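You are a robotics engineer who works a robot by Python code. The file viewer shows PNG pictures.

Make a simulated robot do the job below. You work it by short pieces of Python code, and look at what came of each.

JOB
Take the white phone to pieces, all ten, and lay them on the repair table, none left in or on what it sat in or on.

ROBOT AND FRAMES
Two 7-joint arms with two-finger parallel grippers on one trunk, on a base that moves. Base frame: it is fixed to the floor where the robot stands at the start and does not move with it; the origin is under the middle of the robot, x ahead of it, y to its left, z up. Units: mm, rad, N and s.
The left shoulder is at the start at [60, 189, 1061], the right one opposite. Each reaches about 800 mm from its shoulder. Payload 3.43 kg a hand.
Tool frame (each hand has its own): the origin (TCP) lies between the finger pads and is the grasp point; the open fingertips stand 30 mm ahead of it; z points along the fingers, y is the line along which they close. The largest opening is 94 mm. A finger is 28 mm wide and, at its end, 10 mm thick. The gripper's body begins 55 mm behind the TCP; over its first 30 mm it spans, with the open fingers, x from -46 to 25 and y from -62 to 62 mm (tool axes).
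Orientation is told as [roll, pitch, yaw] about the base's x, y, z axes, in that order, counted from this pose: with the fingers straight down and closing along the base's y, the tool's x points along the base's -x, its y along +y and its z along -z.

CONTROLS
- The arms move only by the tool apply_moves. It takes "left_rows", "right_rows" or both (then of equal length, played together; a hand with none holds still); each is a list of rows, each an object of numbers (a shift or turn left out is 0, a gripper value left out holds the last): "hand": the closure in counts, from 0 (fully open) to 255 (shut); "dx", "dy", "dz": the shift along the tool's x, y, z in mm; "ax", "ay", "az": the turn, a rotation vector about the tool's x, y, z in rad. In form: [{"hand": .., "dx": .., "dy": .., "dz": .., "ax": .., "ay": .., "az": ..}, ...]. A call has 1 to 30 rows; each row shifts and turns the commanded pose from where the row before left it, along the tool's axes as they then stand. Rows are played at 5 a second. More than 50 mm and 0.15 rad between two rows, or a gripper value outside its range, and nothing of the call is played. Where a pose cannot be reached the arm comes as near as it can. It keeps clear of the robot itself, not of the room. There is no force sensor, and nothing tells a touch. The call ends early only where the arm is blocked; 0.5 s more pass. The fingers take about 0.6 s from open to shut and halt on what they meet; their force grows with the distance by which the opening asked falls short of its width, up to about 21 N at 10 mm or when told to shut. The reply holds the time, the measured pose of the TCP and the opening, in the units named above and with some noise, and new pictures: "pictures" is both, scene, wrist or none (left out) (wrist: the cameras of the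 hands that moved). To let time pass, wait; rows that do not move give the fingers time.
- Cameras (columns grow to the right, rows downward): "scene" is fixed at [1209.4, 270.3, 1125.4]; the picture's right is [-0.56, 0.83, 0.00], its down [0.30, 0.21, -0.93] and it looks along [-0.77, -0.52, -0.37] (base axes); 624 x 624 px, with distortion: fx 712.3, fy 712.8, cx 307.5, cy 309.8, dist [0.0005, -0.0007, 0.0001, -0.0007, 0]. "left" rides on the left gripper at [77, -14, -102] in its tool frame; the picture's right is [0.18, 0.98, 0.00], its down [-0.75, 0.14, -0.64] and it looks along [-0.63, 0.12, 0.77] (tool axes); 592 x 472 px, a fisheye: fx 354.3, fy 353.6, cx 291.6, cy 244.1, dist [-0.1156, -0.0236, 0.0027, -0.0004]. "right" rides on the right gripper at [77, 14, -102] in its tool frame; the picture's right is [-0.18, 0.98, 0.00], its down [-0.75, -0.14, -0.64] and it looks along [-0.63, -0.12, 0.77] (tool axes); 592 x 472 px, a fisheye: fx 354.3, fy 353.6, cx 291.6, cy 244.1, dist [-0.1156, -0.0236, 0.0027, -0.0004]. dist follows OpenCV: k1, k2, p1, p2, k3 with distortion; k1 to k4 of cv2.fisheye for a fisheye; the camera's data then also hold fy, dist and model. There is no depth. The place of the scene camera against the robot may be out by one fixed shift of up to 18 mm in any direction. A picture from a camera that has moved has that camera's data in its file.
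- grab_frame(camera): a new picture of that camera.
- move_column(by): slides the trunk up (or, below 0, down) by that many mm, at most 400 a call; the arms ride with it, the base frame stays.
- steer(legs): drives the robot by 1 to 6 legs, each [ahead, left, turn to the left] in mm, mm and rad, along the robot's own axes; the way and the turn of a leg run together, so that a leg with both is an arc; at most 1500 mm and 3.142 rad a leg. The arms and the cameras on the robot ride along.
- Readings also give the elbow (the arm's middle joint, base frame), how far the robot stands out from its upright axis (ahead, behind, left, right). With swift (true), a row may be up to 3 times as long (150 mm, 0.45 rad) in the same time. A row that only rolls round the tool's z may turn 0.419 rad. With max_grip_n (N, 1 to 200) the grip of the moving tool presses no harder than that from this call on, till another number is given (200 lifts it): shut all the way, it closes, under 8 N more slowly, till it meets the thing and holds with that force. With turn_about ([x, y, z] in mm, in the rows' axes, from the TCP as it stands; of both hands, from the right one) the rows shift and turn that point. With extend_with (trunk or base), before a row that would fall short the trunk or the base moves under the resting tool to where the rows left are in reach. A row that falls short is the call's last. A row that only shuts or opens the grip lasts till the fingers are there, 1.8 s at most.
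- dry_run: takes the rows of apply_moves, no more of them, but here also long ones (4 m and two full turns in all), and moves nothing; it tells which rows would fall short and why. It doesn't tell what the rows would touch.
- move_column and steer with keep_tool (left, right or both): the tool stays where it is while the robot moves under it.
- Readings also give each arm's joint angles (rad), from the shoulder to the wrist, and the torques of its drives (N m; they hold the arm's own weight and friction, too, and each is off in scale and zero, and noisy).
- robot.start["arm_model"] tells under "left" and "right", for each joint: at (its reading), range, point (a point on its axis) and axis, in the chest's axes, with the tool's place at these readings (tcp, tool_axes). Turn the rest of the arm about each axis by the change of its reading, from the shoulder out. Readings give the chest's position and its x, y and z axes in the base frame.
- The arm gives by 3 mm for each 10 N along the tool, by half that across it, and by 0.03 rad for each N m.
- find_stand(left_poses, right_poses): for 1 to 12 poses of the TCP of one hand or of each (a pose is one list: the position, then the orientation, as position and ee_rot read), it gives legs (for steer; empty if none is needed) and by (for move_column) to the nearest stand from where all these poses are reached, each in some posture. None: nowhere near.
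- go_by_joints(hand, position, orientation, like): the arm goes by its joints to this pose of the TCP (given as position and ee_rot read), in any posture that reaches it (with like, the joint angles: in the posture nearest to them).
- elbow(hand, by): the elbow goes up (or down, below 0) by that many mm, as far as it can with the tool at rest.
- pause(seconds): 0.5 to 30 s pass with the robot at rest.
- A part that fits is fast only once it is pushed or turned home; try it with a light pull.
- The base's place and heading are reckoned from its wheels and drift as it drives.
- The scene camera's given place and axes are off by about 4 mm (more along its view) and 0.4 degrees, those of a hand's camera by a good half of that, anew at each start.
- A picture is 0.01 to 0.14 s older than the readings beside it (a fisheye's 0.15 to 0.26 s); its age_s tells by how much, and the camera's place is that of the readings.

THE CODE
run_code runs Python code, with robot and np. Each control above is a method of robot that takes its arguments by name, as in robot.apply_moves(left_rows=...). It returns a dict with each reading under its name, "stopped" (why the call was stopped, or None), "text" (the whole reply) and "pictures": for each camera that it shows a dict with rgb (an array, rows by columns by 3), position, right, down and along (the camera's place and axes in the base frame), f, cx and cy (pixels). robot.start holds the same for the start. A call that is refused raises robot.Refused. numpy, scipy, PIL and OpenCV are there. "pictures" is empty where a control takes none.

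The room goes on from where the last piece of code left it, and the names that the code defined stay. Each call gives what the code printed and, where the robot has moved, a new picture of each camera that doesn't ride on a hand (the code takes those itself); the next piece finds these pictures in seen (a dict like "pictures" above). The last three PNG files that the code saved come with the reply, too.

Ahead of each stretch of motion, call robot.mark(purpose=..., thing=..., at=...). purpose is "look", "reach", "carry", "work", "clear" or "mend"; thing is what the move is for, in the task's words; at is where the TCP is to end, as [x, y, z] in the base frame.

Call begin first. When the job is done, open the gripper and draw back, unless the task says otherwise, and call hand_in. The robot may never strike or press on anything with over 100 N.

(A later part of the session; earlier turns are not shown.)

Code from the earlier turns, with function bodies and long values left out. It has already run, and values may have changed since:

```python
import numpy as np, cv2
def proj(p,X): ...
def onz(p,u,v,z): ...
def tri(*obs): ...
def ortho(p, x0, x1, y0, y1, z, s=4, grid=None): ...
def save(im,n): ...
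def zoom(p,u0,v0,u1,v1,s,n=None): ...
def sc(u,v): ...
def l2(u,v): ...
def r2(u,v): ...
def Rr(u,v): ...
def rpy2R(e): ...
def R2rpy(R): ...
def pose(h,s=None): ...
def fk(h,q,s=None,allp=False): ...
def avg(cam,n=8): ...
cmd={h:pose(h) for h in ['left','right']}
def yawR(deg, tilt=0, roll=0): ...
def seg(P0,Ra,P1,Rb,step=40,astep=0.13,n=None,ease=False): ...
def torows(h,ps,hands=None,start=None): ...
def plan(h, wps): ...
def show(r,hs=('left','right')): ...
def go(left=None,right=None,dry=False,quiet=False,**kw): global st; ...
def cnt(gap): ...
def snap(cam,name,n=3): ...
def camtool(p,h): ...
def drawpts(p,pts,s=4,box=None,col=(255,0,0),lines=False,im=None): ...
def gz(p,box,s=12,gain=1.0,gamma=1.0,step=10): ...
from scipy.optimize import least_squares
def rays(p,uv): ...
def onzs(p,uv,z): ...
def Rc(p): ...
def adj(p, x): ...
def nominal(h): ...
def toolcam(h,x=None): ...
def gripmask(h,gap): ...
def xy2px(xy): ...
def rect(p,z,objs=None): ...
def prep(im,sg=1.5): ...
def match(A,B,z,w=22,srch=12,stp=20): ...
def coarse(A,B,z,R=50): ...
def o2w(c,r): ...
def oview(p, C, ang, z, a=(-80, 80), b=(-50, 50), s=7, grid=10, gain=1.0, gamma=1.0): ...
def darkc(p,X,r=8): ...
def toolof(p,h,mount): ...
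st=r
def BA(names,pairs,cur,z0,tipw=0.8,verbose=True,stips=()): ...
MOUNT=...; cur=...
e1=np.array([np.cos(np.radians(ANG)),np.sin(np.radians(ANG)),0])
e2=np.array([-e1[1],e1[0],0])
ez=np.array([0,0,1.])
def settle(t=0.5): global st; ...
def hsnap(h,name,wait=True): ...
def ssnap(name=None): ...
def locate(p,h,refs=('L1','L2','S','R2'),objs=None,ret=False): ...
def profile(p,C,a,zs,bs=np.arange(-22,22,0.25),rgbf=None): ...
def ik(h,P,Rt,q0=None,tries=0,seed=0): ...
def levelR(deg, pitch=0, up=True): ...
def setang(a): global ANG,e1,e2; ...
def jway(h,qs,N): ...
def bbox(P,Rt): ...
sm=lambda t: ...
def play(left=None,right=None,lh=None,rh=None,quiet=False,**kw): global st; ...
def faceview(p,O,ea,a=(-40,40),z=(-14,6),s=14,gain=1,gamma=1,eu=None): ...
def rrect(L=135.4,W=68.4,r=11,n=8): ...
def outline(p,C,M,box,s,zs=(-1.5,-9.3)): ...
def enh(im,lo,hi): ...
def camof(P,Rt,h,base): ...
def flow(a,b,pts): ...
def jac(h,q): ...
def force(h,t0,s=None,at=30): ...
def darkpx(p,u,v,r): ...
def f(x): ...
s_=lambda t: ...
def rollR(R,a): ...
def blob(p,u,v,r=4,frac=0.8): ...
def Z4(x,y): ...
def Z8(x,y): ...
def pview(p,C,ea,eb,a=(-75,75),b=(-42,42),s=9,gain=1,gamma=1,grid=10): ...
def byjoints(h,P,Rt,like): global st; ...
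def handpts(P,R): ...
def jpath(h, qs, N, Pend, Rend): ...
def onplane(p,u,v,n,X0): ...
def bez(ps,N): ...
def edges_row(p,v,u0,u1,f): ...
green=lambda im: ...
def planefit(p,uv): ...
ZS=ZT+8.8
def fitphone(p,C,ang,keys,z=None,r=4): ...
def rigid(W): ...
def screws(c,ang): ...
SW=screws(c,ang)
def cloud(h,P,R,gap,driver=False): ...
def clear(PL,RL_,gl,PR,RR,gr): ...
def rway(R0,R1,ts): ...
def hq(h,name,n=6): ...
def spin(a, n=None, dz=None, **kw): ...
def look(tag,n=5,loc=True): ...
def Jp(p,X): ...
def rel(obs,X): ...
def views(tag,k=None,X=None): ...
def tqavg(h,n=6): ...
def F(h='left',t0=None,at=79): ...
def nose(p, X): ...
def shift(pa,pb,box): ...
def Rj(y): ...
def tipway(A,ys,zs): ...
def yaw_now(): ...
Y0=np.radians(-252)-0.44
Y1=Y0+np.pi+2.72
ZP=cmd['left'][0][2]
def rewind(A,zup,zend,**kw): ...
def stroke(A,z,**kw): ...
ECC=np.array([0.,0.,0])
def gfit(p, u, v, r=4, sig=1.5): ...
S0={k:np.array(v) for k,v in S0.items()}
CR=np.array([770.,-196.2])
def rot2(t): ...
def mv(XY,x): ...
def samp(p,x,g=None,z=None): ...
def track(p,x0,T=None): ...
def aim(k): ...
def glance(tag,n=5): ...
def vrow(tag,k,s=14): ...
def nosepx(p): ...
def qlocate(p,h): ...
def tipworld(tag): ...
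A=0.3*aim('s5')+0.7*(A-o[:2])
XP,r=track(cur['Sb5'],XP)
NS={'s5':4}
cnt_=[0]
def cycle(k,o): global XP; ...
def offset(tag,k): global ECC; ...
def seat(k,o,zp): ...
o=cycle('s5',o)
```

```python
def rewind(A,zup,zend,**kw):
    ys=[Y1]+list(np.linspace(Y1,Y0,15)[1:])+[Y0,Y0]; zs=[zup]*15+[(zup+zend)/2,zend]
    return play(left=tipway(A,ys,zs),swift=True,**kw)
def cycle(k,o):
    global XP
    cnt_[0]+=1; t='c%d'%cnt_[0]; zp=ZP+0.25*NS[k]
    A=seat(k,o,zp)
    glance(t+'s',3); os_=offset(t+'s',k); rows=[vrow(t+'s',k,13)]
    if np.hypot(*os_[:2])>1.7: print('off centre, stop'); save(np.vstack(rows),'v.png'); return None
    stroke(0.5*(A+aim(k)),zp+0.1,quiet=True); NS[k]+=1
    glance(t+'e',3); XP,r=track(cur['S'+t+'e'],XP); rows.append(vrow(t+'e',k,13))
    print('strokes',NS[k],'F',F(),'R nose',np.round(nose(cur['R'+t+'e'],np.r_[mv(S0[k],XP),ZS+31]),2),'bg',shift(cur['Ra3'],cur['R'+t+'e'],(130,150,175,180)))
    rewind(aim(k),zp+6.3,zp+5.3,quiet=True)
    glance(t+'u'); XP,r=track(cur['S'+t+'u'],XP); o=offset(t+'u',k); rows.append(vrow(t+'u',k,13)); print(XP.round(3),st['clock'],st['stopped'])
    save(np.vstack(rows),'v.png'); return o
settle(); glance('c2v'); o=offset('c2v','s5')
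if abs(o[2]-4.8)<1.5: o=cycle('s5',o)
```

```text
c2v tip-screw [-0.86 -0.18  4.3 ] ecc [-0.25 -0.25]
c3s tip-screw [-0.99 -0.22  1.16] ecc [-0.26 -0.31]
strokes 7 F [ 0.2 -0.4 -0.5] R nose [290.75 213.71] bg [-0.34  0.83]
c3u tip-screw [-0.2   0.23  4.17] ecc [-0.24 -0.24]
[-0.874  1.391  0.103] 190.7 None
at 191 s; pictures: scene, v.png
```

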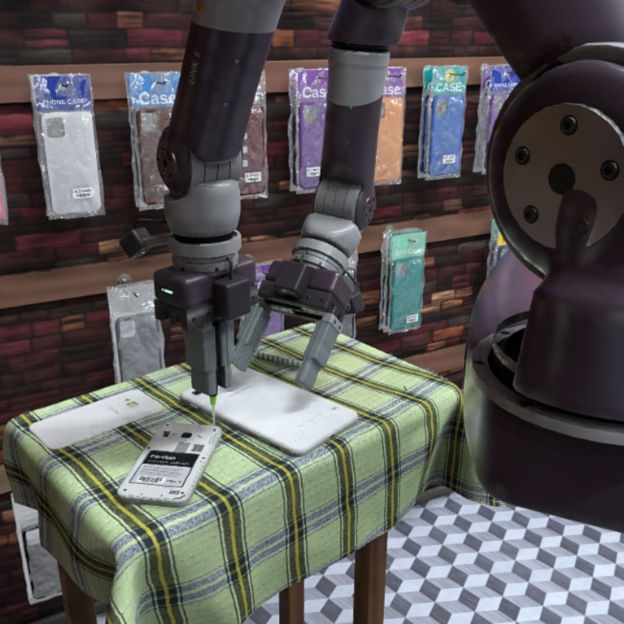

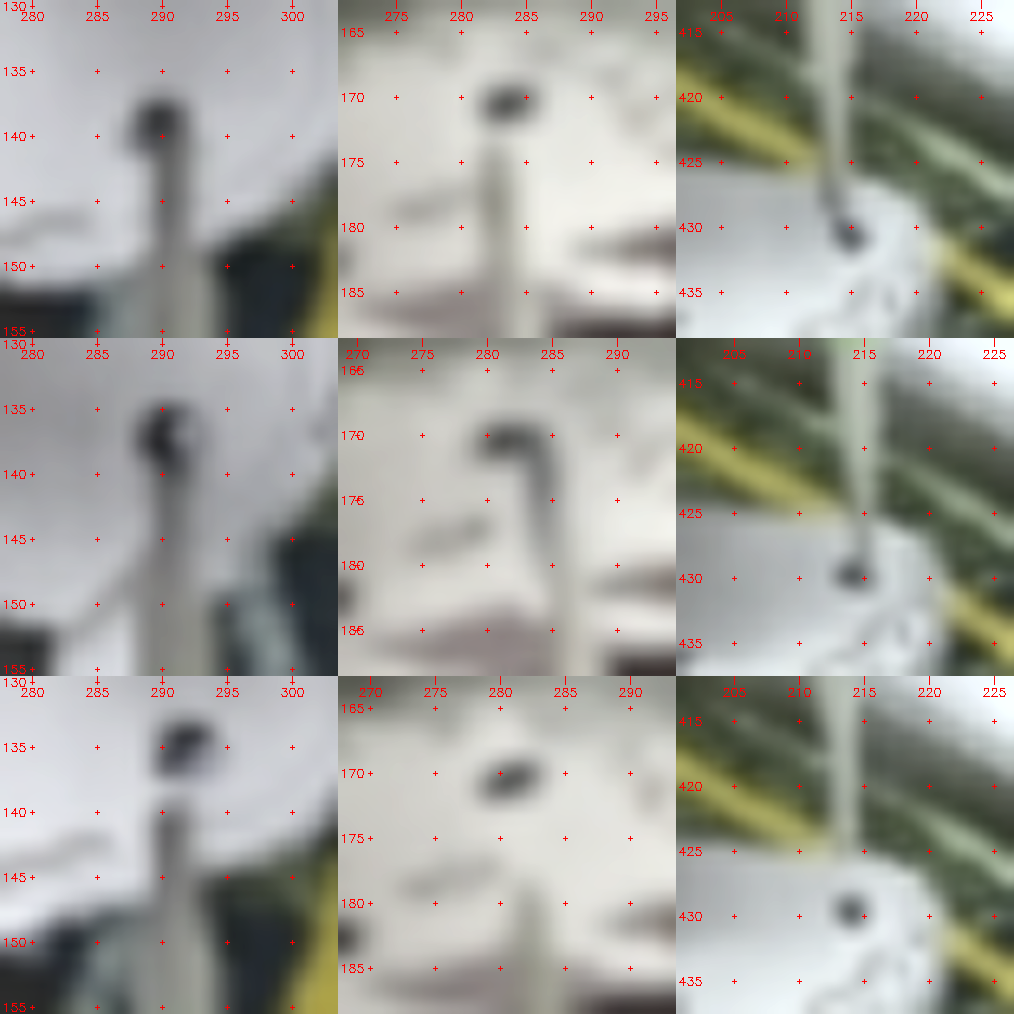

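```python
from scipy.ndimage import map_coordinates
GA2,GB2=np.meshgrid(np.arange(-64,66,0.5),np.arange(-31,32,0.5)); GXY2=CR+GA2[...,None]*e1[:2]+GB2[...,None]*e2[:2]
def lmask():
    m=np.ones((472,592),np.uint8)
    cv2.fillPoly(m,[np.array([[284,132],[299,132],[303,152],[340,152],[348,188],[365,192],[385,285],[392,298],[500,305],[540,472],[40,472],[60,330],[92,258],[208,262],[235,178],[247,174],[252,143],[282,143]])],0)
    m[:4]=0; m[:,:4]=0; m[:,-4:]=0
    yy,xx=np.mgrid[:472,:592]; m[np.hypot(xx-291.6,yy-244)>310]=0
    return m.astype(np.float32)
LM=lmask()
def samp2(p,x,g):
    uv=proj(p,np.dstack([mv(GXY2,x),np.full(GA2.shape,ZS)])); c=[uv[...,1],uv[...,0]]
    s=map_coordinates(g,c,order=1,mode='nearest').astype(np.float32); m=map_coordinates(LM,c,order=1,cval=0).astype(np.float32)
    return s,m
def hp(s,m):
    b=lambda a,k:cv2.GaussianBlur(a*m,(0,0),k)/(cv2.GaussianBlur(m,(0,0),k)+1e-3); return b(s,1.2)-b(s,6)
lg=lambda p:np.log(p['rgb'].astype(np.float32).mean(2)+25)
LREF,LREFM=samp2(cur['La1'],np.zeros(3),lg(cur['La1']))
shiny=((GA2>-30)&(GA2<-9)&(GB2>-5)&(GB2<27))   # the two metal cages change with the view
for k in S0: shiny|=np.hypot(*(GXY2-S0[k]).transpose(2,0,1))<3.2
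def ltrack(p,x0,k):
    g=lg(p); m=cv2.erode(((samp2(p,x0,g)[1]*LREFM)>0.99).astype(np.uint8),np.ones((7,7))).astype(np.float32)*(~shiny)
    w=m*np.exp(-np.hypot(*(GXY2-S0[k]).transpose(2,0,1))/60); T=hp(LREF,m); sc=np.array([1,1,.02]); kk=m[::2,::2]>0
    f=lambda x:((hp(samp2(p,x*sc,g)[0],m)-T)*w)[::2,::2][kk]
    s=least_squares(f,x0/sc,jac=lambda x:np.array([(f(x+d)-f(x-d))/0.3 for d in np.eye(3)*0.15]).T,loss='soft_l1',f_scale=0.02,max_nfev=15)
    return s.x*sc,float(np.sqrt(np.mean(s.fun**2))),int(kk.sum())
def axoff(tag,k,x0):
    p=cur['L'+tag]; x,r,n=ltrack(p,x0,k); Pl,Rl=toolof(p,'left',MOUNT['left']); ax=Pl+Rl@[0,0,77.4]
    return np.r_[ax[:2]-mv(S0[k],x),ax[2]-ZS],x,r,n
x=np.zeros(3)
for t in('a2','a3','a4','a5','a6','a7','a8','a9','b1','b3','b5','c1s','c1u','c2s','c2v','c3s','c3u'):
    x,_=track(cur['S'+t],x); o,xl,r,n=axoff(t,'s5',x)
    print(t,'axis-screw',o.round(2),'left-scene',(mv(S0['s5'],xl)-mv(S0['s5'],x)).round(2),round(r,3),n,'screw px',proj(cur['L'+t],np.r_[mv(S0['s5'],xl),ZS]).round(1))
```

```text
a2 axis-screw [-0.84 -0.39  1.4 ] left-scene [-0.03 -0.06] 0.017 7095 screw px [290.1 139.4]
a3 axis-screw [-0.37 -0.55 -0.06] left-scene [ 0.26 -0.01] 0.018 7057 screw px [290.9 140.7]
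a4 axis-screw [-0.13 -0.58 -0.89] left-scene [0.04 0.52] 0.018 5391 screw px [291.9 139.5]
a5 axis-screw [-0.69 -1.13 -0.24] left-scene [ 0.3  -0.36] 0.019 6736 screw px [291.2 142.1]
a6 axis-screw [-0.95 -0.42  2.7 ] left-scene [-0.08 -0.03] 0.016 7102 screw px [289.9 138.6]
a7 axis-screw [-2.04 -2.34 -0.42] left-scene [ 0.32 -0.18] 0.02 7023 screw px [287.7 143.7]
a8 axis-screw [-1.1   0.98 -0.3 ] left-scene [ 0.31 -0.15] 0.019 6812 screw px [289.1 139.2]
a9 axis-screw [-0.16  0.19  4.63] left-scene [-0.08 -0.04] 0.017 7115 screw px [291.4 136.4]
b1 axis-screw [ 0.16  0.9  -0.86] left-scene [0.21 0.08] 0.019 6768 screw px [291.3 139. ]
b3 axis-screw [ 0.31  1.26 -0.05] left-scene [0.15 0.  ] 0.017 7074 screw px [292.3 137.9]
b5 axis-screw [0.81 0.6  4.53] left-scene [-0.07  0.01] 0.016 7093 screw px [293.1 135.9]
c1s axis-screw [ 0.83  1.04 -0.16] left-scene [-0.07  0.05] 0.017 7056 screw px [293.2 138.4]
c1u axis-screw [1.26 1.48 4.09] left-scene [-0.15 -0.04] 0.016 7103 screw px [294.  134.9]
c2s axis-screw [-1.52 -1.08 -0.12] left-scene [-0.18 -0.22] 0.019 7039 screw px [288.7 141.5]
c2v axis-screw [-1.19 -0.59  4.3 ] left-scene [0.05 0.2 ] 0.017 7099 screw px [289.5 137.7]
c3s axis-screw [-1.03 -0.26  1.16] left-scene [-0.3  -0.31] 0.018 7064 screw px [289.7 139.4]
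c3u axis-screw [0.25 0.99 4.17] left-scene [-0.71 -0.97] 0.016 7095 screw px [292.2 135.5]
at 191 s; pictures: none, as the robot has not moved
```

```python
ECC=np.zeros(3); XL=xl.copy()
def measure(tag,k,n=3,quiet=False):
    global XL,XP
    glance(tag,n); cur['L'+tag]=qlocate(cur['L'+tag],'left')
    o,XL,r,npx=axoff(tag,k,XL); XP=XL.copy(); nu,nv=nosepx(cur['L'+tag])
    t=onplane(toolcam('left',MOUNT['left']),292.2+1.45*(nu-291.9),139.2+1.7*(nv-161.5),ez,np.array([0,0,77.4]))
    HIST.append((tag,k,cmd['left'][0].copy(),o.copy(),XL.copy(),t[:2].copy()))
    if not quiet: print(tag,'cmd',cmd['left'][0].round(2),'axis-screw',o.round(2),'err',(np.r_[mv(S0[k],XL)+o[:2],o[2]+ZS+77.4]-cmd['left'][0]).round(2),'ecc',t[:2].round(2),'fit',round(r,3))
    return o
HIST=[]
def mvto(xy,zs): 
    P0=cmd['left'][0]; R=cmd['left'][1]
    return play(left=[(np.array([xy[0],xy[1],z]),R) for z in zs],quiet=True)
zp=ZP+1.6
A=cmd['left'][0][:2]-0.8*np.array([0.3,1.0])
mvto(A,[zp+4,zp+3.0]); o=measure('d1','s5')
if np.hypot(*o[:2])<0.65:
    mvto(A,[zp+1.4,zp]); o=measure('d2','s5'); print(F()); save(np.vstack([vrow('d1','s5'),vrow('d2','s5')]),'v.png')
else: save(vrow('d1','s5'),'v.png')
```

```text
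d1 cmd [ 706.31 -194.34  817.84] axis-screw [-0.12 -0.88  2.79] err [-0.28  0.14  0.89] ecc [-0.28 -0.24] fit 0.018
at 191 s; pictures: scene, v.png
```

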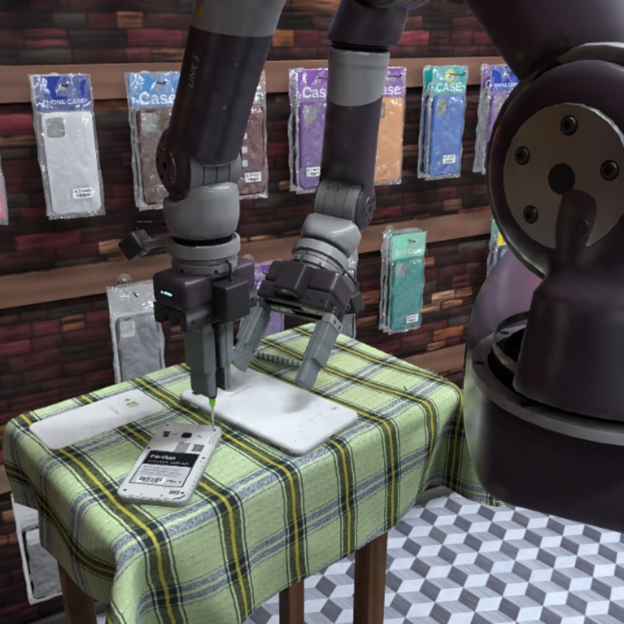

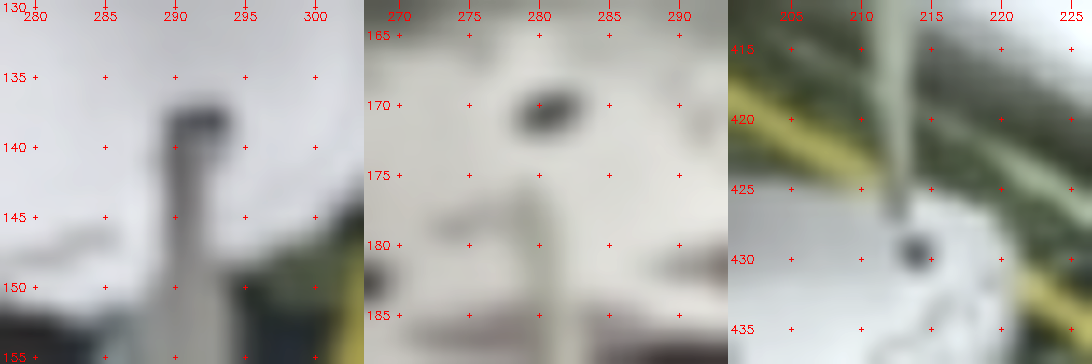

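```python
A=A+[0.0,0.35]
mvto(A,[zp+1.5,zp]); o=measure('d2','s5'); print(F()); save(vrow('d2','s5'),'v.png')
```

```text
d2 cmd [ 706.31 -193.99  814.84] axis-screw [-1.13 -0.99  0.13] err [-1.11 -0.2   1.23] ecc [-0.24 -0.32] fit 0.02
[-1.4  0.9 -3.1]
at 192 s; pictures: scene, v.png
```

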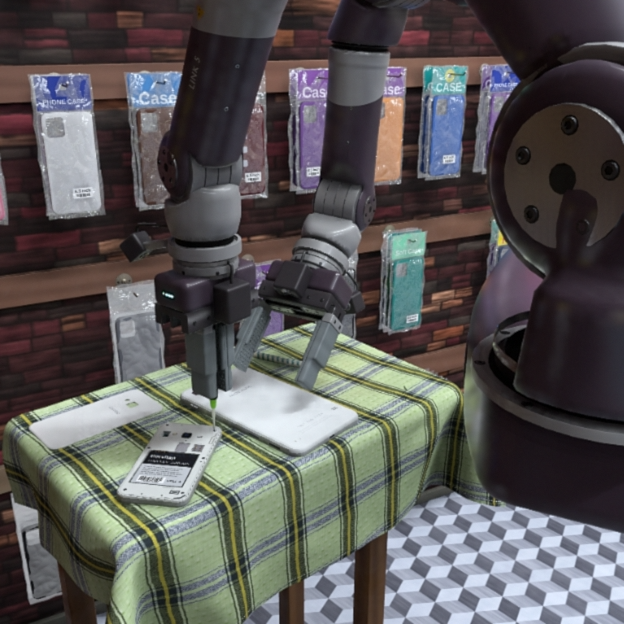

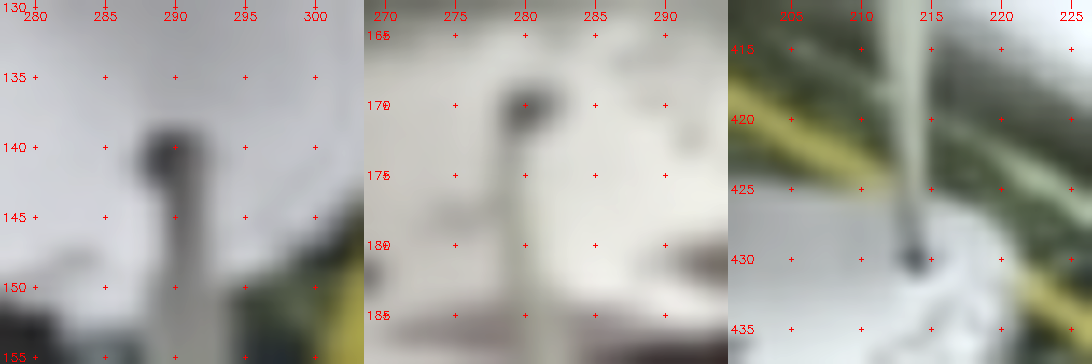

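```python
BIAS=np.array([0.85,-0.1])
def aim(k): return mv(S0[k],XL)+BIAS
def reseat(k,zp,A=None):
    A=aim(k) if A is None else A; P,R=cmd['left']
    play(left=[(np.r_[P[:2],zp+3.4],R),(np.r_[A,zp+3.4],R),(np.r_[A,zp+1.5],R),(np.r_[A,zp],R)],quiet=True)
def turn(dz=0):
    P,R=cmd['left']; return play(left=[(P,Rj(y)) for y in np.linspace(Y0,Y1,15)[1:]],quiet=True)
def back(zup,zs,A=None):
    P,R=cmd['left']; A=P[:2] if A is None else A
    way=[(np.r_[P[:2],zup],R)]+[(np.r_[P[:2],zup],Rj(y)) for y in np.linspace(Y1,Y0,15)[1:]]+[(np.r_[A,z],Rj(Y0)) for z in zs]
    return play(left=way,quiet=True)
def rnose(tag,k):
    n=np.array(nose(cur['R'+tag],np.r_[mv(S0[k],XL),ZS+31])); b=shift(cur['Ra3'],cur['R'+tag],(130,150,175,180)); return (n-b).round(2)
reseat('s5',zp); o=measure('d3','s5'); rows=[vrow('d3','s5',13)]; print(rnose('d3','s5'),F())
if np.hypot(*o[:2])<0.95:
    turn(); NS['s5']+=1; glance('d4',3); rows.append(vrow('d4','s5',13)); print(rnose('d4','s5'),F())
    back(zp+6,[zp+5.5,zp+5]); o=measure('d5','s5'); rows.append(vrow('d5','s5',13))
save(np.vstack(rows),'v.png')
```

```text
d3 cmd [ 707.18 -193.29  814.84] axis-screw [-0.36  0.92  0.84] err [-1.52  0.84  1.94] ecc [-0.19 -0.29] fit 0.016
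[288.97 216.58] [ 0.6 -0.1 -0.6]
at 193 s; pictures: scene, v.png
```

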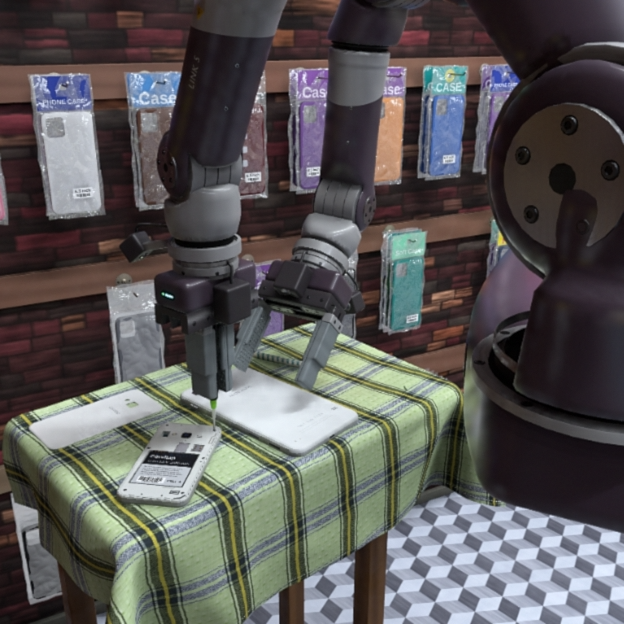

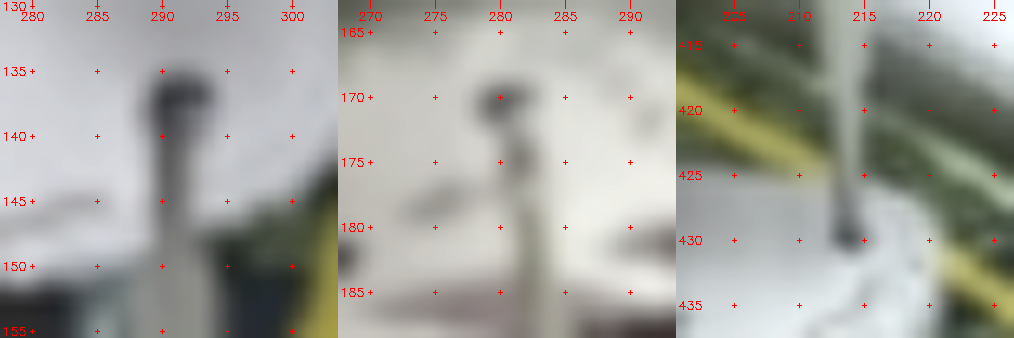

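```python
OB=np.array([0,0.35,0]); BIAS=np.array([0.9,0.1])
P,R=cmd['left']; P=P+[0,0,-0.8]
play(left=[(P,R)]+[(P,Rj(y)) for y in np.linspace(Y0,Y1,15)[1:]],quiet=True); NS['s5']+=1
glance('d4',3); rows=[vrow('d4','s5',14)]; print(rnose('d4','s5'),F())
back(zp+6,[zp+5.5,zp+5]); o=measure('d5','s5'); rows.append(vrow('d5','s5',14))
save(np.vstack(rows),'v.png')
```

```text
[287.79 215.72] [ 0.2 -1.2 -5. ]
d5 cmd [ 707.18 -193.29  819.84] axis-screw [-0.01  1.56  4.97] err [-1.13  1.01  1.07] ecc [-0.86 -0.31] fit 0.016
at 200 s; pictures: scene, v.png
```

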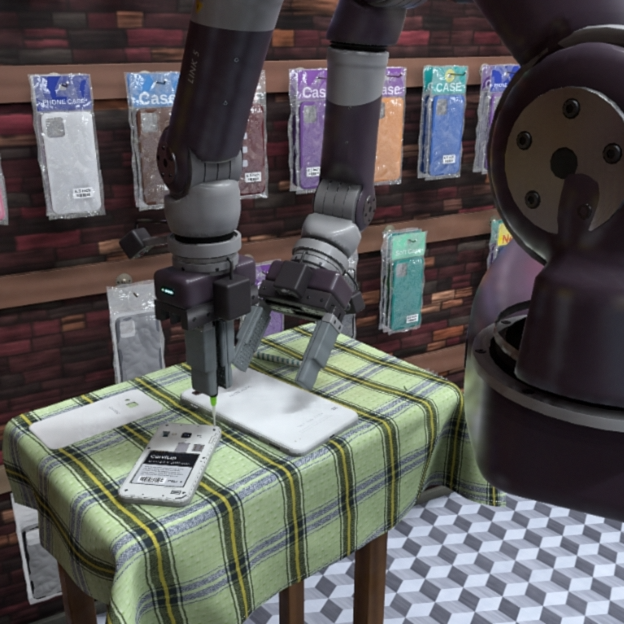

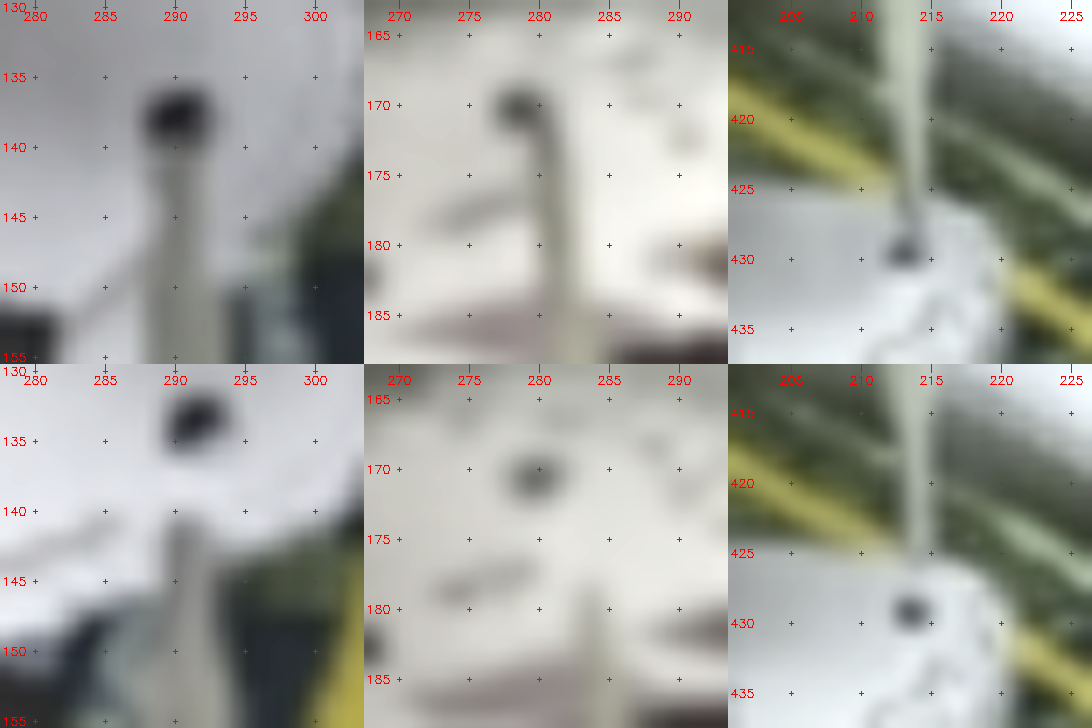

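```python
BIAS=np.array([1.05,-0.15])
def stroke_once(k,zp,tol=0.9):
    cnt_[0]+=1; t='c%d'%cnt_[0]
    mvto(aim(k),[zp+3.2,zp+1.5,zp]); o=measure(t+'s',k)-OB; rows=[vrow(t+'s',k,13)]; print(rnose(t+'s',k),F())
    if np.hypot(*o[:2])>tol:
        reseat(k,zp,cmd['left'][0][:2]-0.55*o[:2]); o=measure(t+'s',k)-OB; rows=[vrow(t+'s',k,13)]; print('reseated',rnose(t+'s',k),F())
    if np.hypot(*o[:2])<=tol+0.15:
        turn(); NS[k]+=1; glance(t+'e',3); rows.append(vrow(t+'e',k,13)); print('strokes',NS[k],rnose(t+'e',k),F())
        back(zp+6.5,[zp+6,zp+5.5]); o=measure(t+'u',k); rows.append(vrow(t+'u',k,13))
    save(np.vstack(rows),'v.png'); print(st['clock'])
stroke_once('s5',ZP+1.3)
```

```text
c4s cmd [ 707.11 -194.    814.54] axis-screw [-0.12  0.61  0.15] err [-1.    0.98  1.55] ecc [-0.79 -0.31] fit 0.019
[288.51 215.96] [ 0.7 -0.2 -2.7]
strokes 9 [287.42 215.81] [-0.4  0.1 -5.4]
c4u cmd [ 707.11 -194.    820.04] axis-screw [-0.61  0.97  4.48] err [-1.67  0.22  0.38] ecc [-1.4  -0.41] fit 0.016
208.1
at 208 s; pictures: scene, v.png
```

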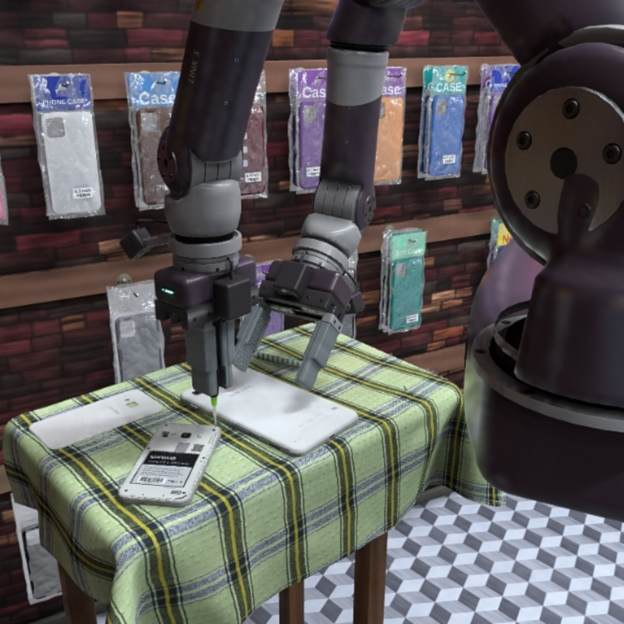

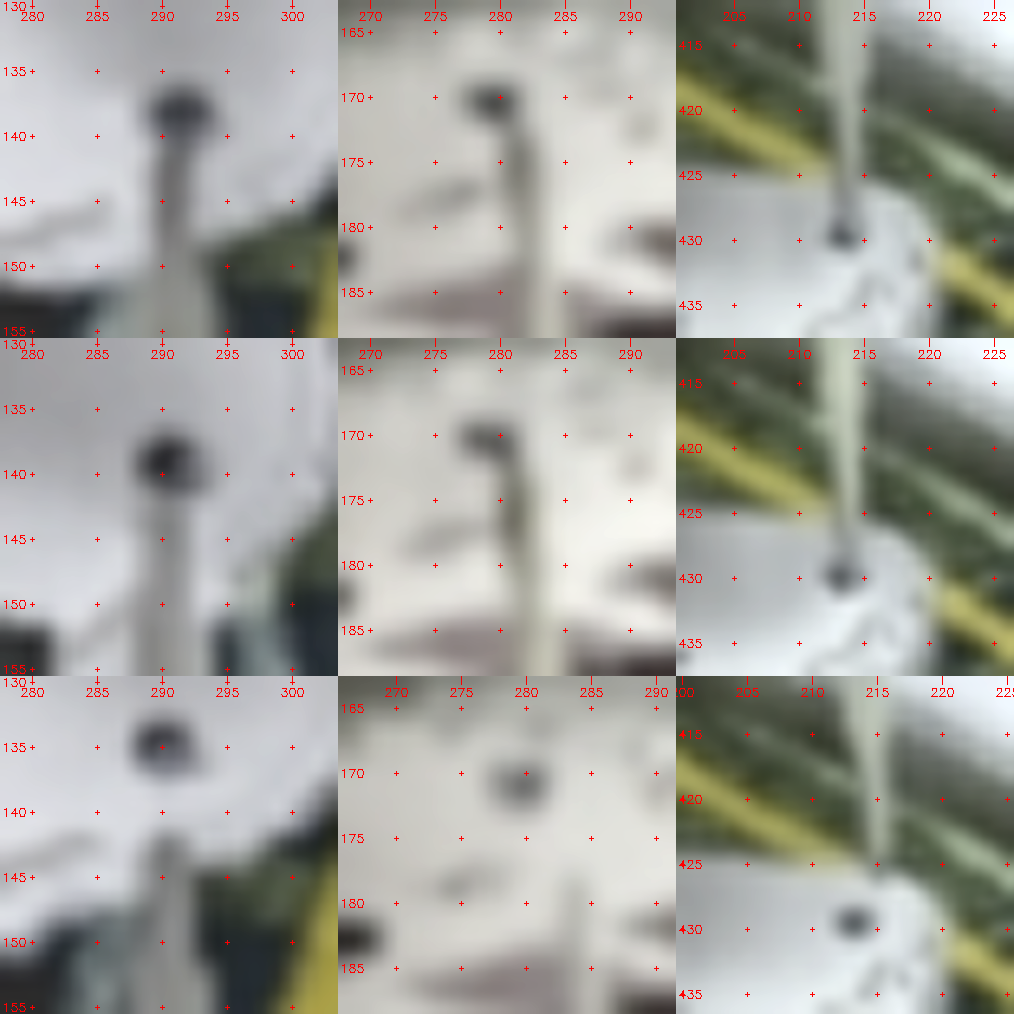

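```python
BIAS=np.array([1.2,-0.55]); OB=np.array([0,0.15,0]); zp=ZP+0.9
robot.mark(purpose='mend',thing='screwdriver (straighten it in the grip)',at=[float(x) for x in np.r_[aim('s5'),zp]])
mvto(aim('s5')-[0.3,1.35],[zp+3.6,zp+1.8,zp]); o=measure('e1','s5'); rows=[vrow('e1','s5',14)]; print(rnose('e1','s5'),F())
tp_=o[:2]+(cmd['left'][1]@np.r_[HIST[-1][5],0])[:2]; print('tip',tp_)
if np.hypot(*tp_)<1.0:
    mvto(cmd['left'][0][:2]+[0.0,1.5],[zp]); o=measure('e2','s5'); rows.append(vrow('e2','s5',14)); print(rnose('e2','s5'),F())
save(np.vstack(rows),'v.png')
```

```text
e1 cmd [ 706.95 -196.65  814.14] axis-screw [-0.43 -2.5   0.02] err [-0.93 -0.06  1.82] ecc [-1.31 -0.33] fit 0.019
[283.08 216.73] [-1.2  0.1 -5.3]
tip [ 0.0636443  -1.23795692]
at 209 s; pictures: scene, v.png
```

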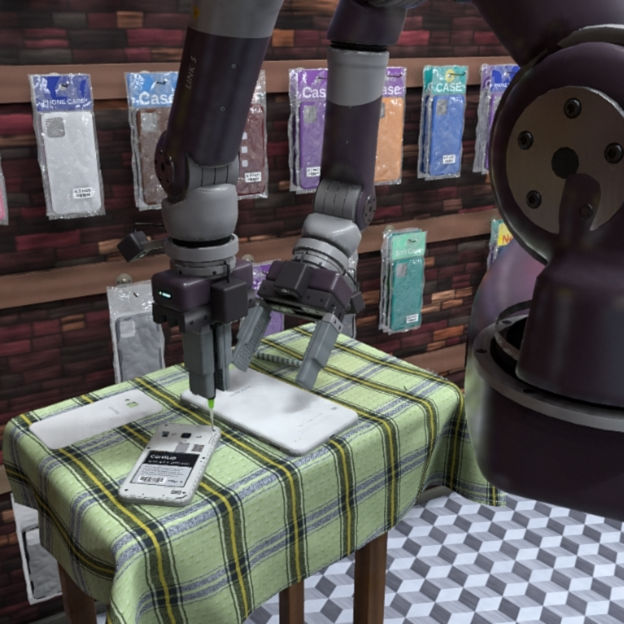

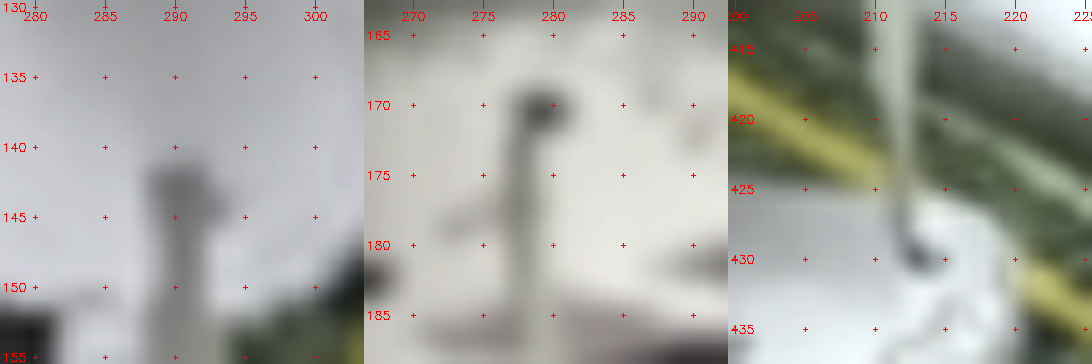

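```python
mvto(cmd['left'][0][:2]+[0.2,1.9],[zp]); o=measure('e2','s5'); rows.append(vrow('e2','s5',14)); print(rnose('e2','s5'),F())
print('tip',o[:2]+(cmd['left'][1]@np.r_[HIST[-1][5],0])[:2], XL)
save(np.vstack(rows),'v.png')
```

```text
e2 cmd [ 707.15 -194.75  814.14] axis-screw [-0.51 -2.37  0.12] err [-1.25 -1.3   1.92] ecc [-1.28 -0.34] fit 0.02
[284.45 216.1 ] [-0.8  1.5 -4.7]
tip [-0.01317682 -1.14158525] [-0.68923247  2.17026086  0.12037993]
at 210 s; pictures: scene, v.png
```

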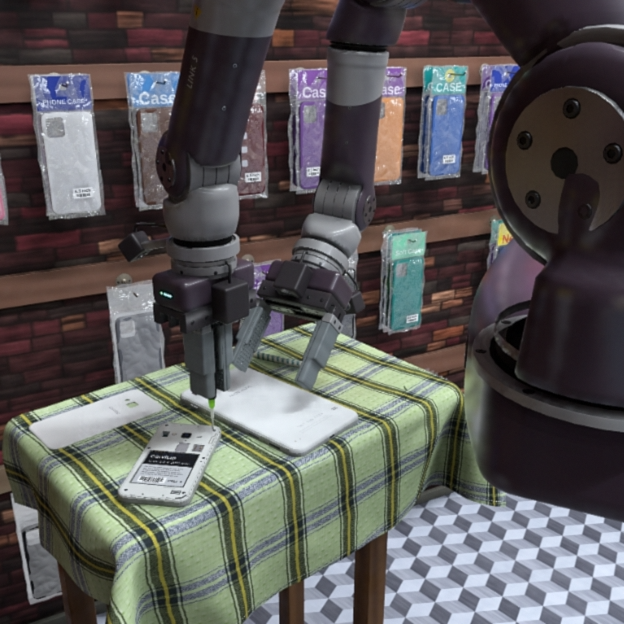

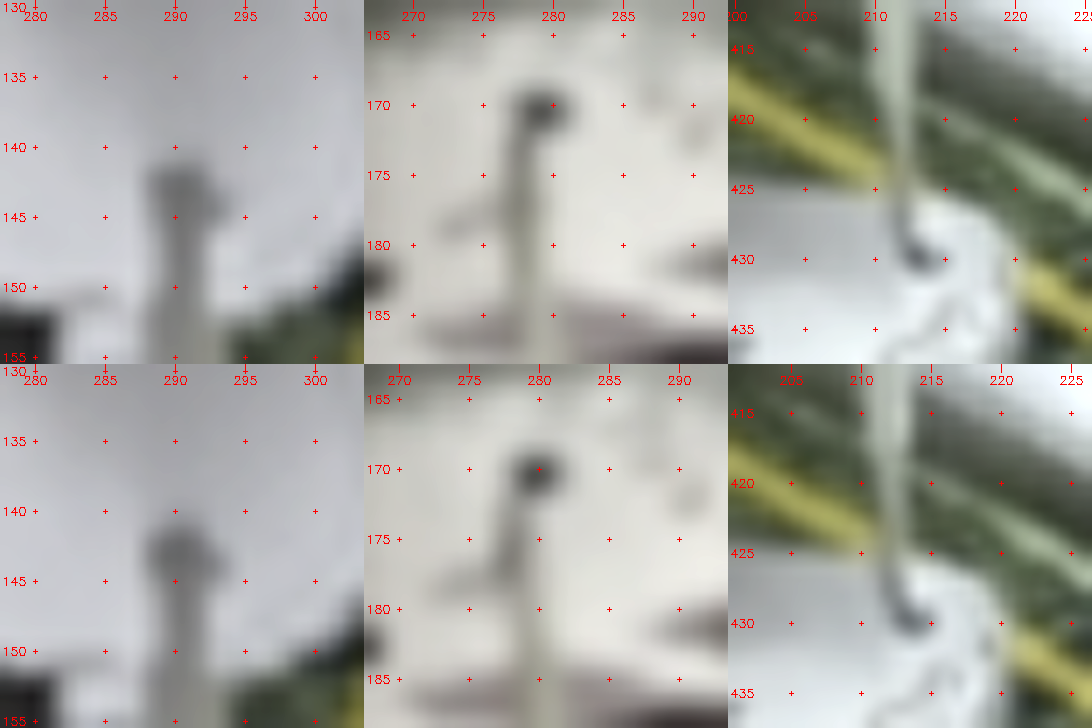

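```python
BIAS=np.array([1.1,-0.4]); OB=np.array([0,0.05,0])
def ecc(): return np.r_[HIST[-1][5],0]
def tipoff(o): return o[:2]-OB[:2]+(cmd['left'][1]@ecc())[:2]
def aimtip(k): return aim(k)-(Rj(Y0)@ecc())[:2]
def turnc():
    P,R=cmd['left']; e=ecc(); e=e if np.hypot(*e[:2])>0.55 else e*0; T=P+R@e
    return play(left=[(T-Rj(y)@e,Rj(y)) for y in np.linspace(Y0,Y1,15)[1:]],quiet=True,swift=True)
def back(zup,zs,A):
    P,R=cmd['left']; way=[(np.r_[P[:2],zup],R)]+[(np.r_[P[:2],zup],Rj(y)) for y in np.linspace(Y1,Y0,15)[1:]]+[(np.r_[A,z],Rj(Y0)) for z in zs]
    return play(left=way,quiet=True)
def finish_stroke(k,zp,t,tol=0.75,tries=2):
    o=measure(t+'s',k); d=tipoff(o); rows=[vrow(t+'s',k,13)]; print('tip',d.round(2),rnose(t+'s',k),F())
    for i in range(tries):
        if np.hypot(*d)<=tol: break
        reseat(k,zp,0.5*aimtip(k)+0.5*(cmd['left'][0][:2]-d)); o=measure(t+'s',k); d=tipoff(o); rows=[vrow(t+'s',k,13)]; print('reseated: tip',d.round(2),rnose(t+'s',k),F())
    if np.hypot(*d)<=tol+0.15:
        turnc(); NS[k]+=1; glance(t+'e',3); rows.append(vrow(t+'e',k,13)); print('strokes',NS[k],rnose(t+'e',k),F())
        back(zp+6.5,[zp+6,zp+5.5],aimtip(k)); o=measure(t+'u',k); rows.append(vrow(t+'u',k,13))
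    save(np.vstack(rows),'v.png'); print(st['clock'])
zp=ZP+1.4
robot.mark(purpose='work',thing='screw',at=[float(x) for x in np.r_[aimtip('s5'),zp]])
reseat('s5',zp,aimtip('s5')); finish_stroke('s5',zp,'c5',tries=1)
```

```text
c5s cmd [ 707.01 -195.31  814.64] axis-screw [-0.44 -1.08  0.98] err [-1.06  0.    2.28] ecc [-1.17 -0.37] fit 0.019
tip [ 0.08 -0.01] [285.4  217.93] [ 0.2 -0.8 -4. ]
strokes 10 [286.21 216.05] [ 0.9  0.2 -2.7]
c5u cmd [ 706.98 -195.74  820.14] axis-screw [ 0.6  -1.86  5.73] err [ 0.27 -0.46  1.53] ecc [-1.28 -0.43] fit 0.02
217.5
at 218 s; pictures: scene, v.png
```

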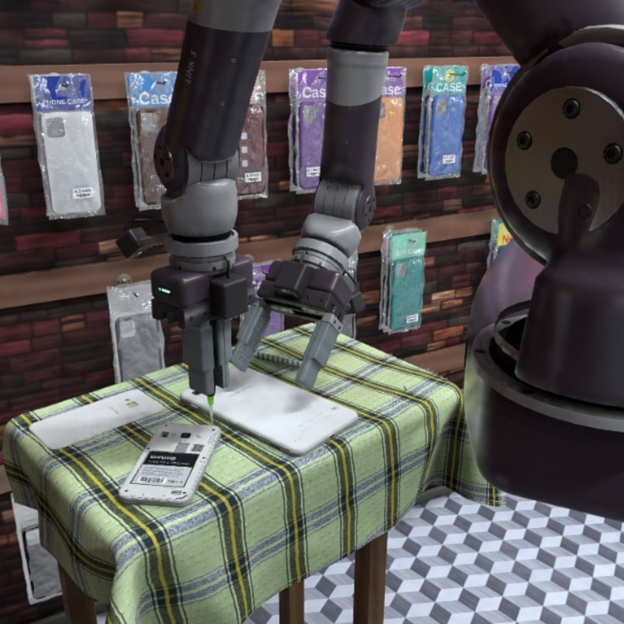

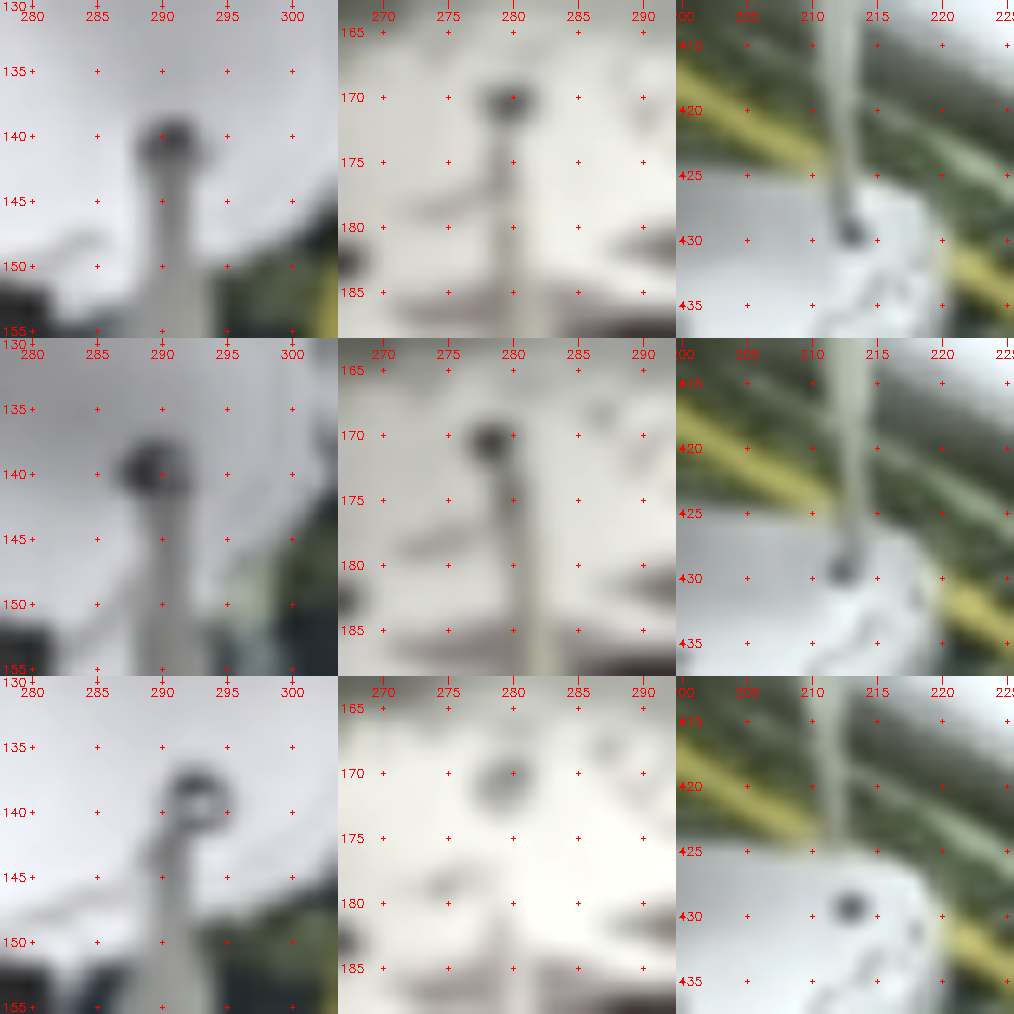

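```python
tags=['25','a2','a7','a9','b5','c1u','c3u','d5','c4u','c5u']
ims=[]
for t in tags:
    im=zoom(cur['L'+t],278,130,314,300,4).astype(float); im=np.clip((im/255)**0.55*255,0,255).astype(np.uint8).copy(); cv2.putText(im,t,(5,670),0,0.6,(255,255,0),1); ims.append(im)
im=np.hstack(ims)
for v in(157,165,226): im[(v-130)*4+2,::6]=(255,0,0)
save(im,'a.png')
def gb(p):
    im=p['rgb'][215:240,290:299].astype(float).mean(1); g=im[:,1]-im[:,2]; m=(g[:4].mean()+g[-4:].mean())/2; i=np.argmax(g>m); return 215+i-(g[i]-m)/(g[i]-g[i-1])
def nb(p):
    im=p['rgb'][159:175,288:294].astype(float).mean(1)[:,1]; m=(im[:3].max()+im[-4:].mean())/2; i=np.argmax((im<m)&(np.arange(len(im))>1)); return 159+i-(im[i]-m)/(im[i]-im[i-1])
for t in tags: print(t,round(gb(cur['L'+t]),2),round(nb(cur['L'+t]),2),nosepx(cur['L'+t]).round(2))
p=avg('scene',12); S_=dict(cur['S'],rgb=p['rgb']); p=avg('right',12); R_=dict(cur['R35'],rgb=p['rgb'])
save(gz(S_,(150,415,230,460),16,1.0,1.3,10),'b.png'); save(gz(R_,(215,155,345,212),11,1.0,1.6,10)[::-1,::-1].copy(),'c.png')
```

```text
25 225.54 163.9 [289.91 161.76]
a2 225.55 163.88 [290.47 161.74]
a7 224.18 164.82 [290.27 162.83]
a9 227.56 163.96 [292.   161.65]
b5 228.9 163.72 [291.66 161.46]
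c1u 227.52 164.61 [290.9  162.34]
c3u 228.47 164.38 [291.15 162.05]
d5 227.65 164.79 [290.92 162.62]
c4u 226.61 165.11 [290.66 163.11]
c5u 227.11 164.96 [290.67 162.99]
at 218 s; pictures: a.png, b.png, c.png
```

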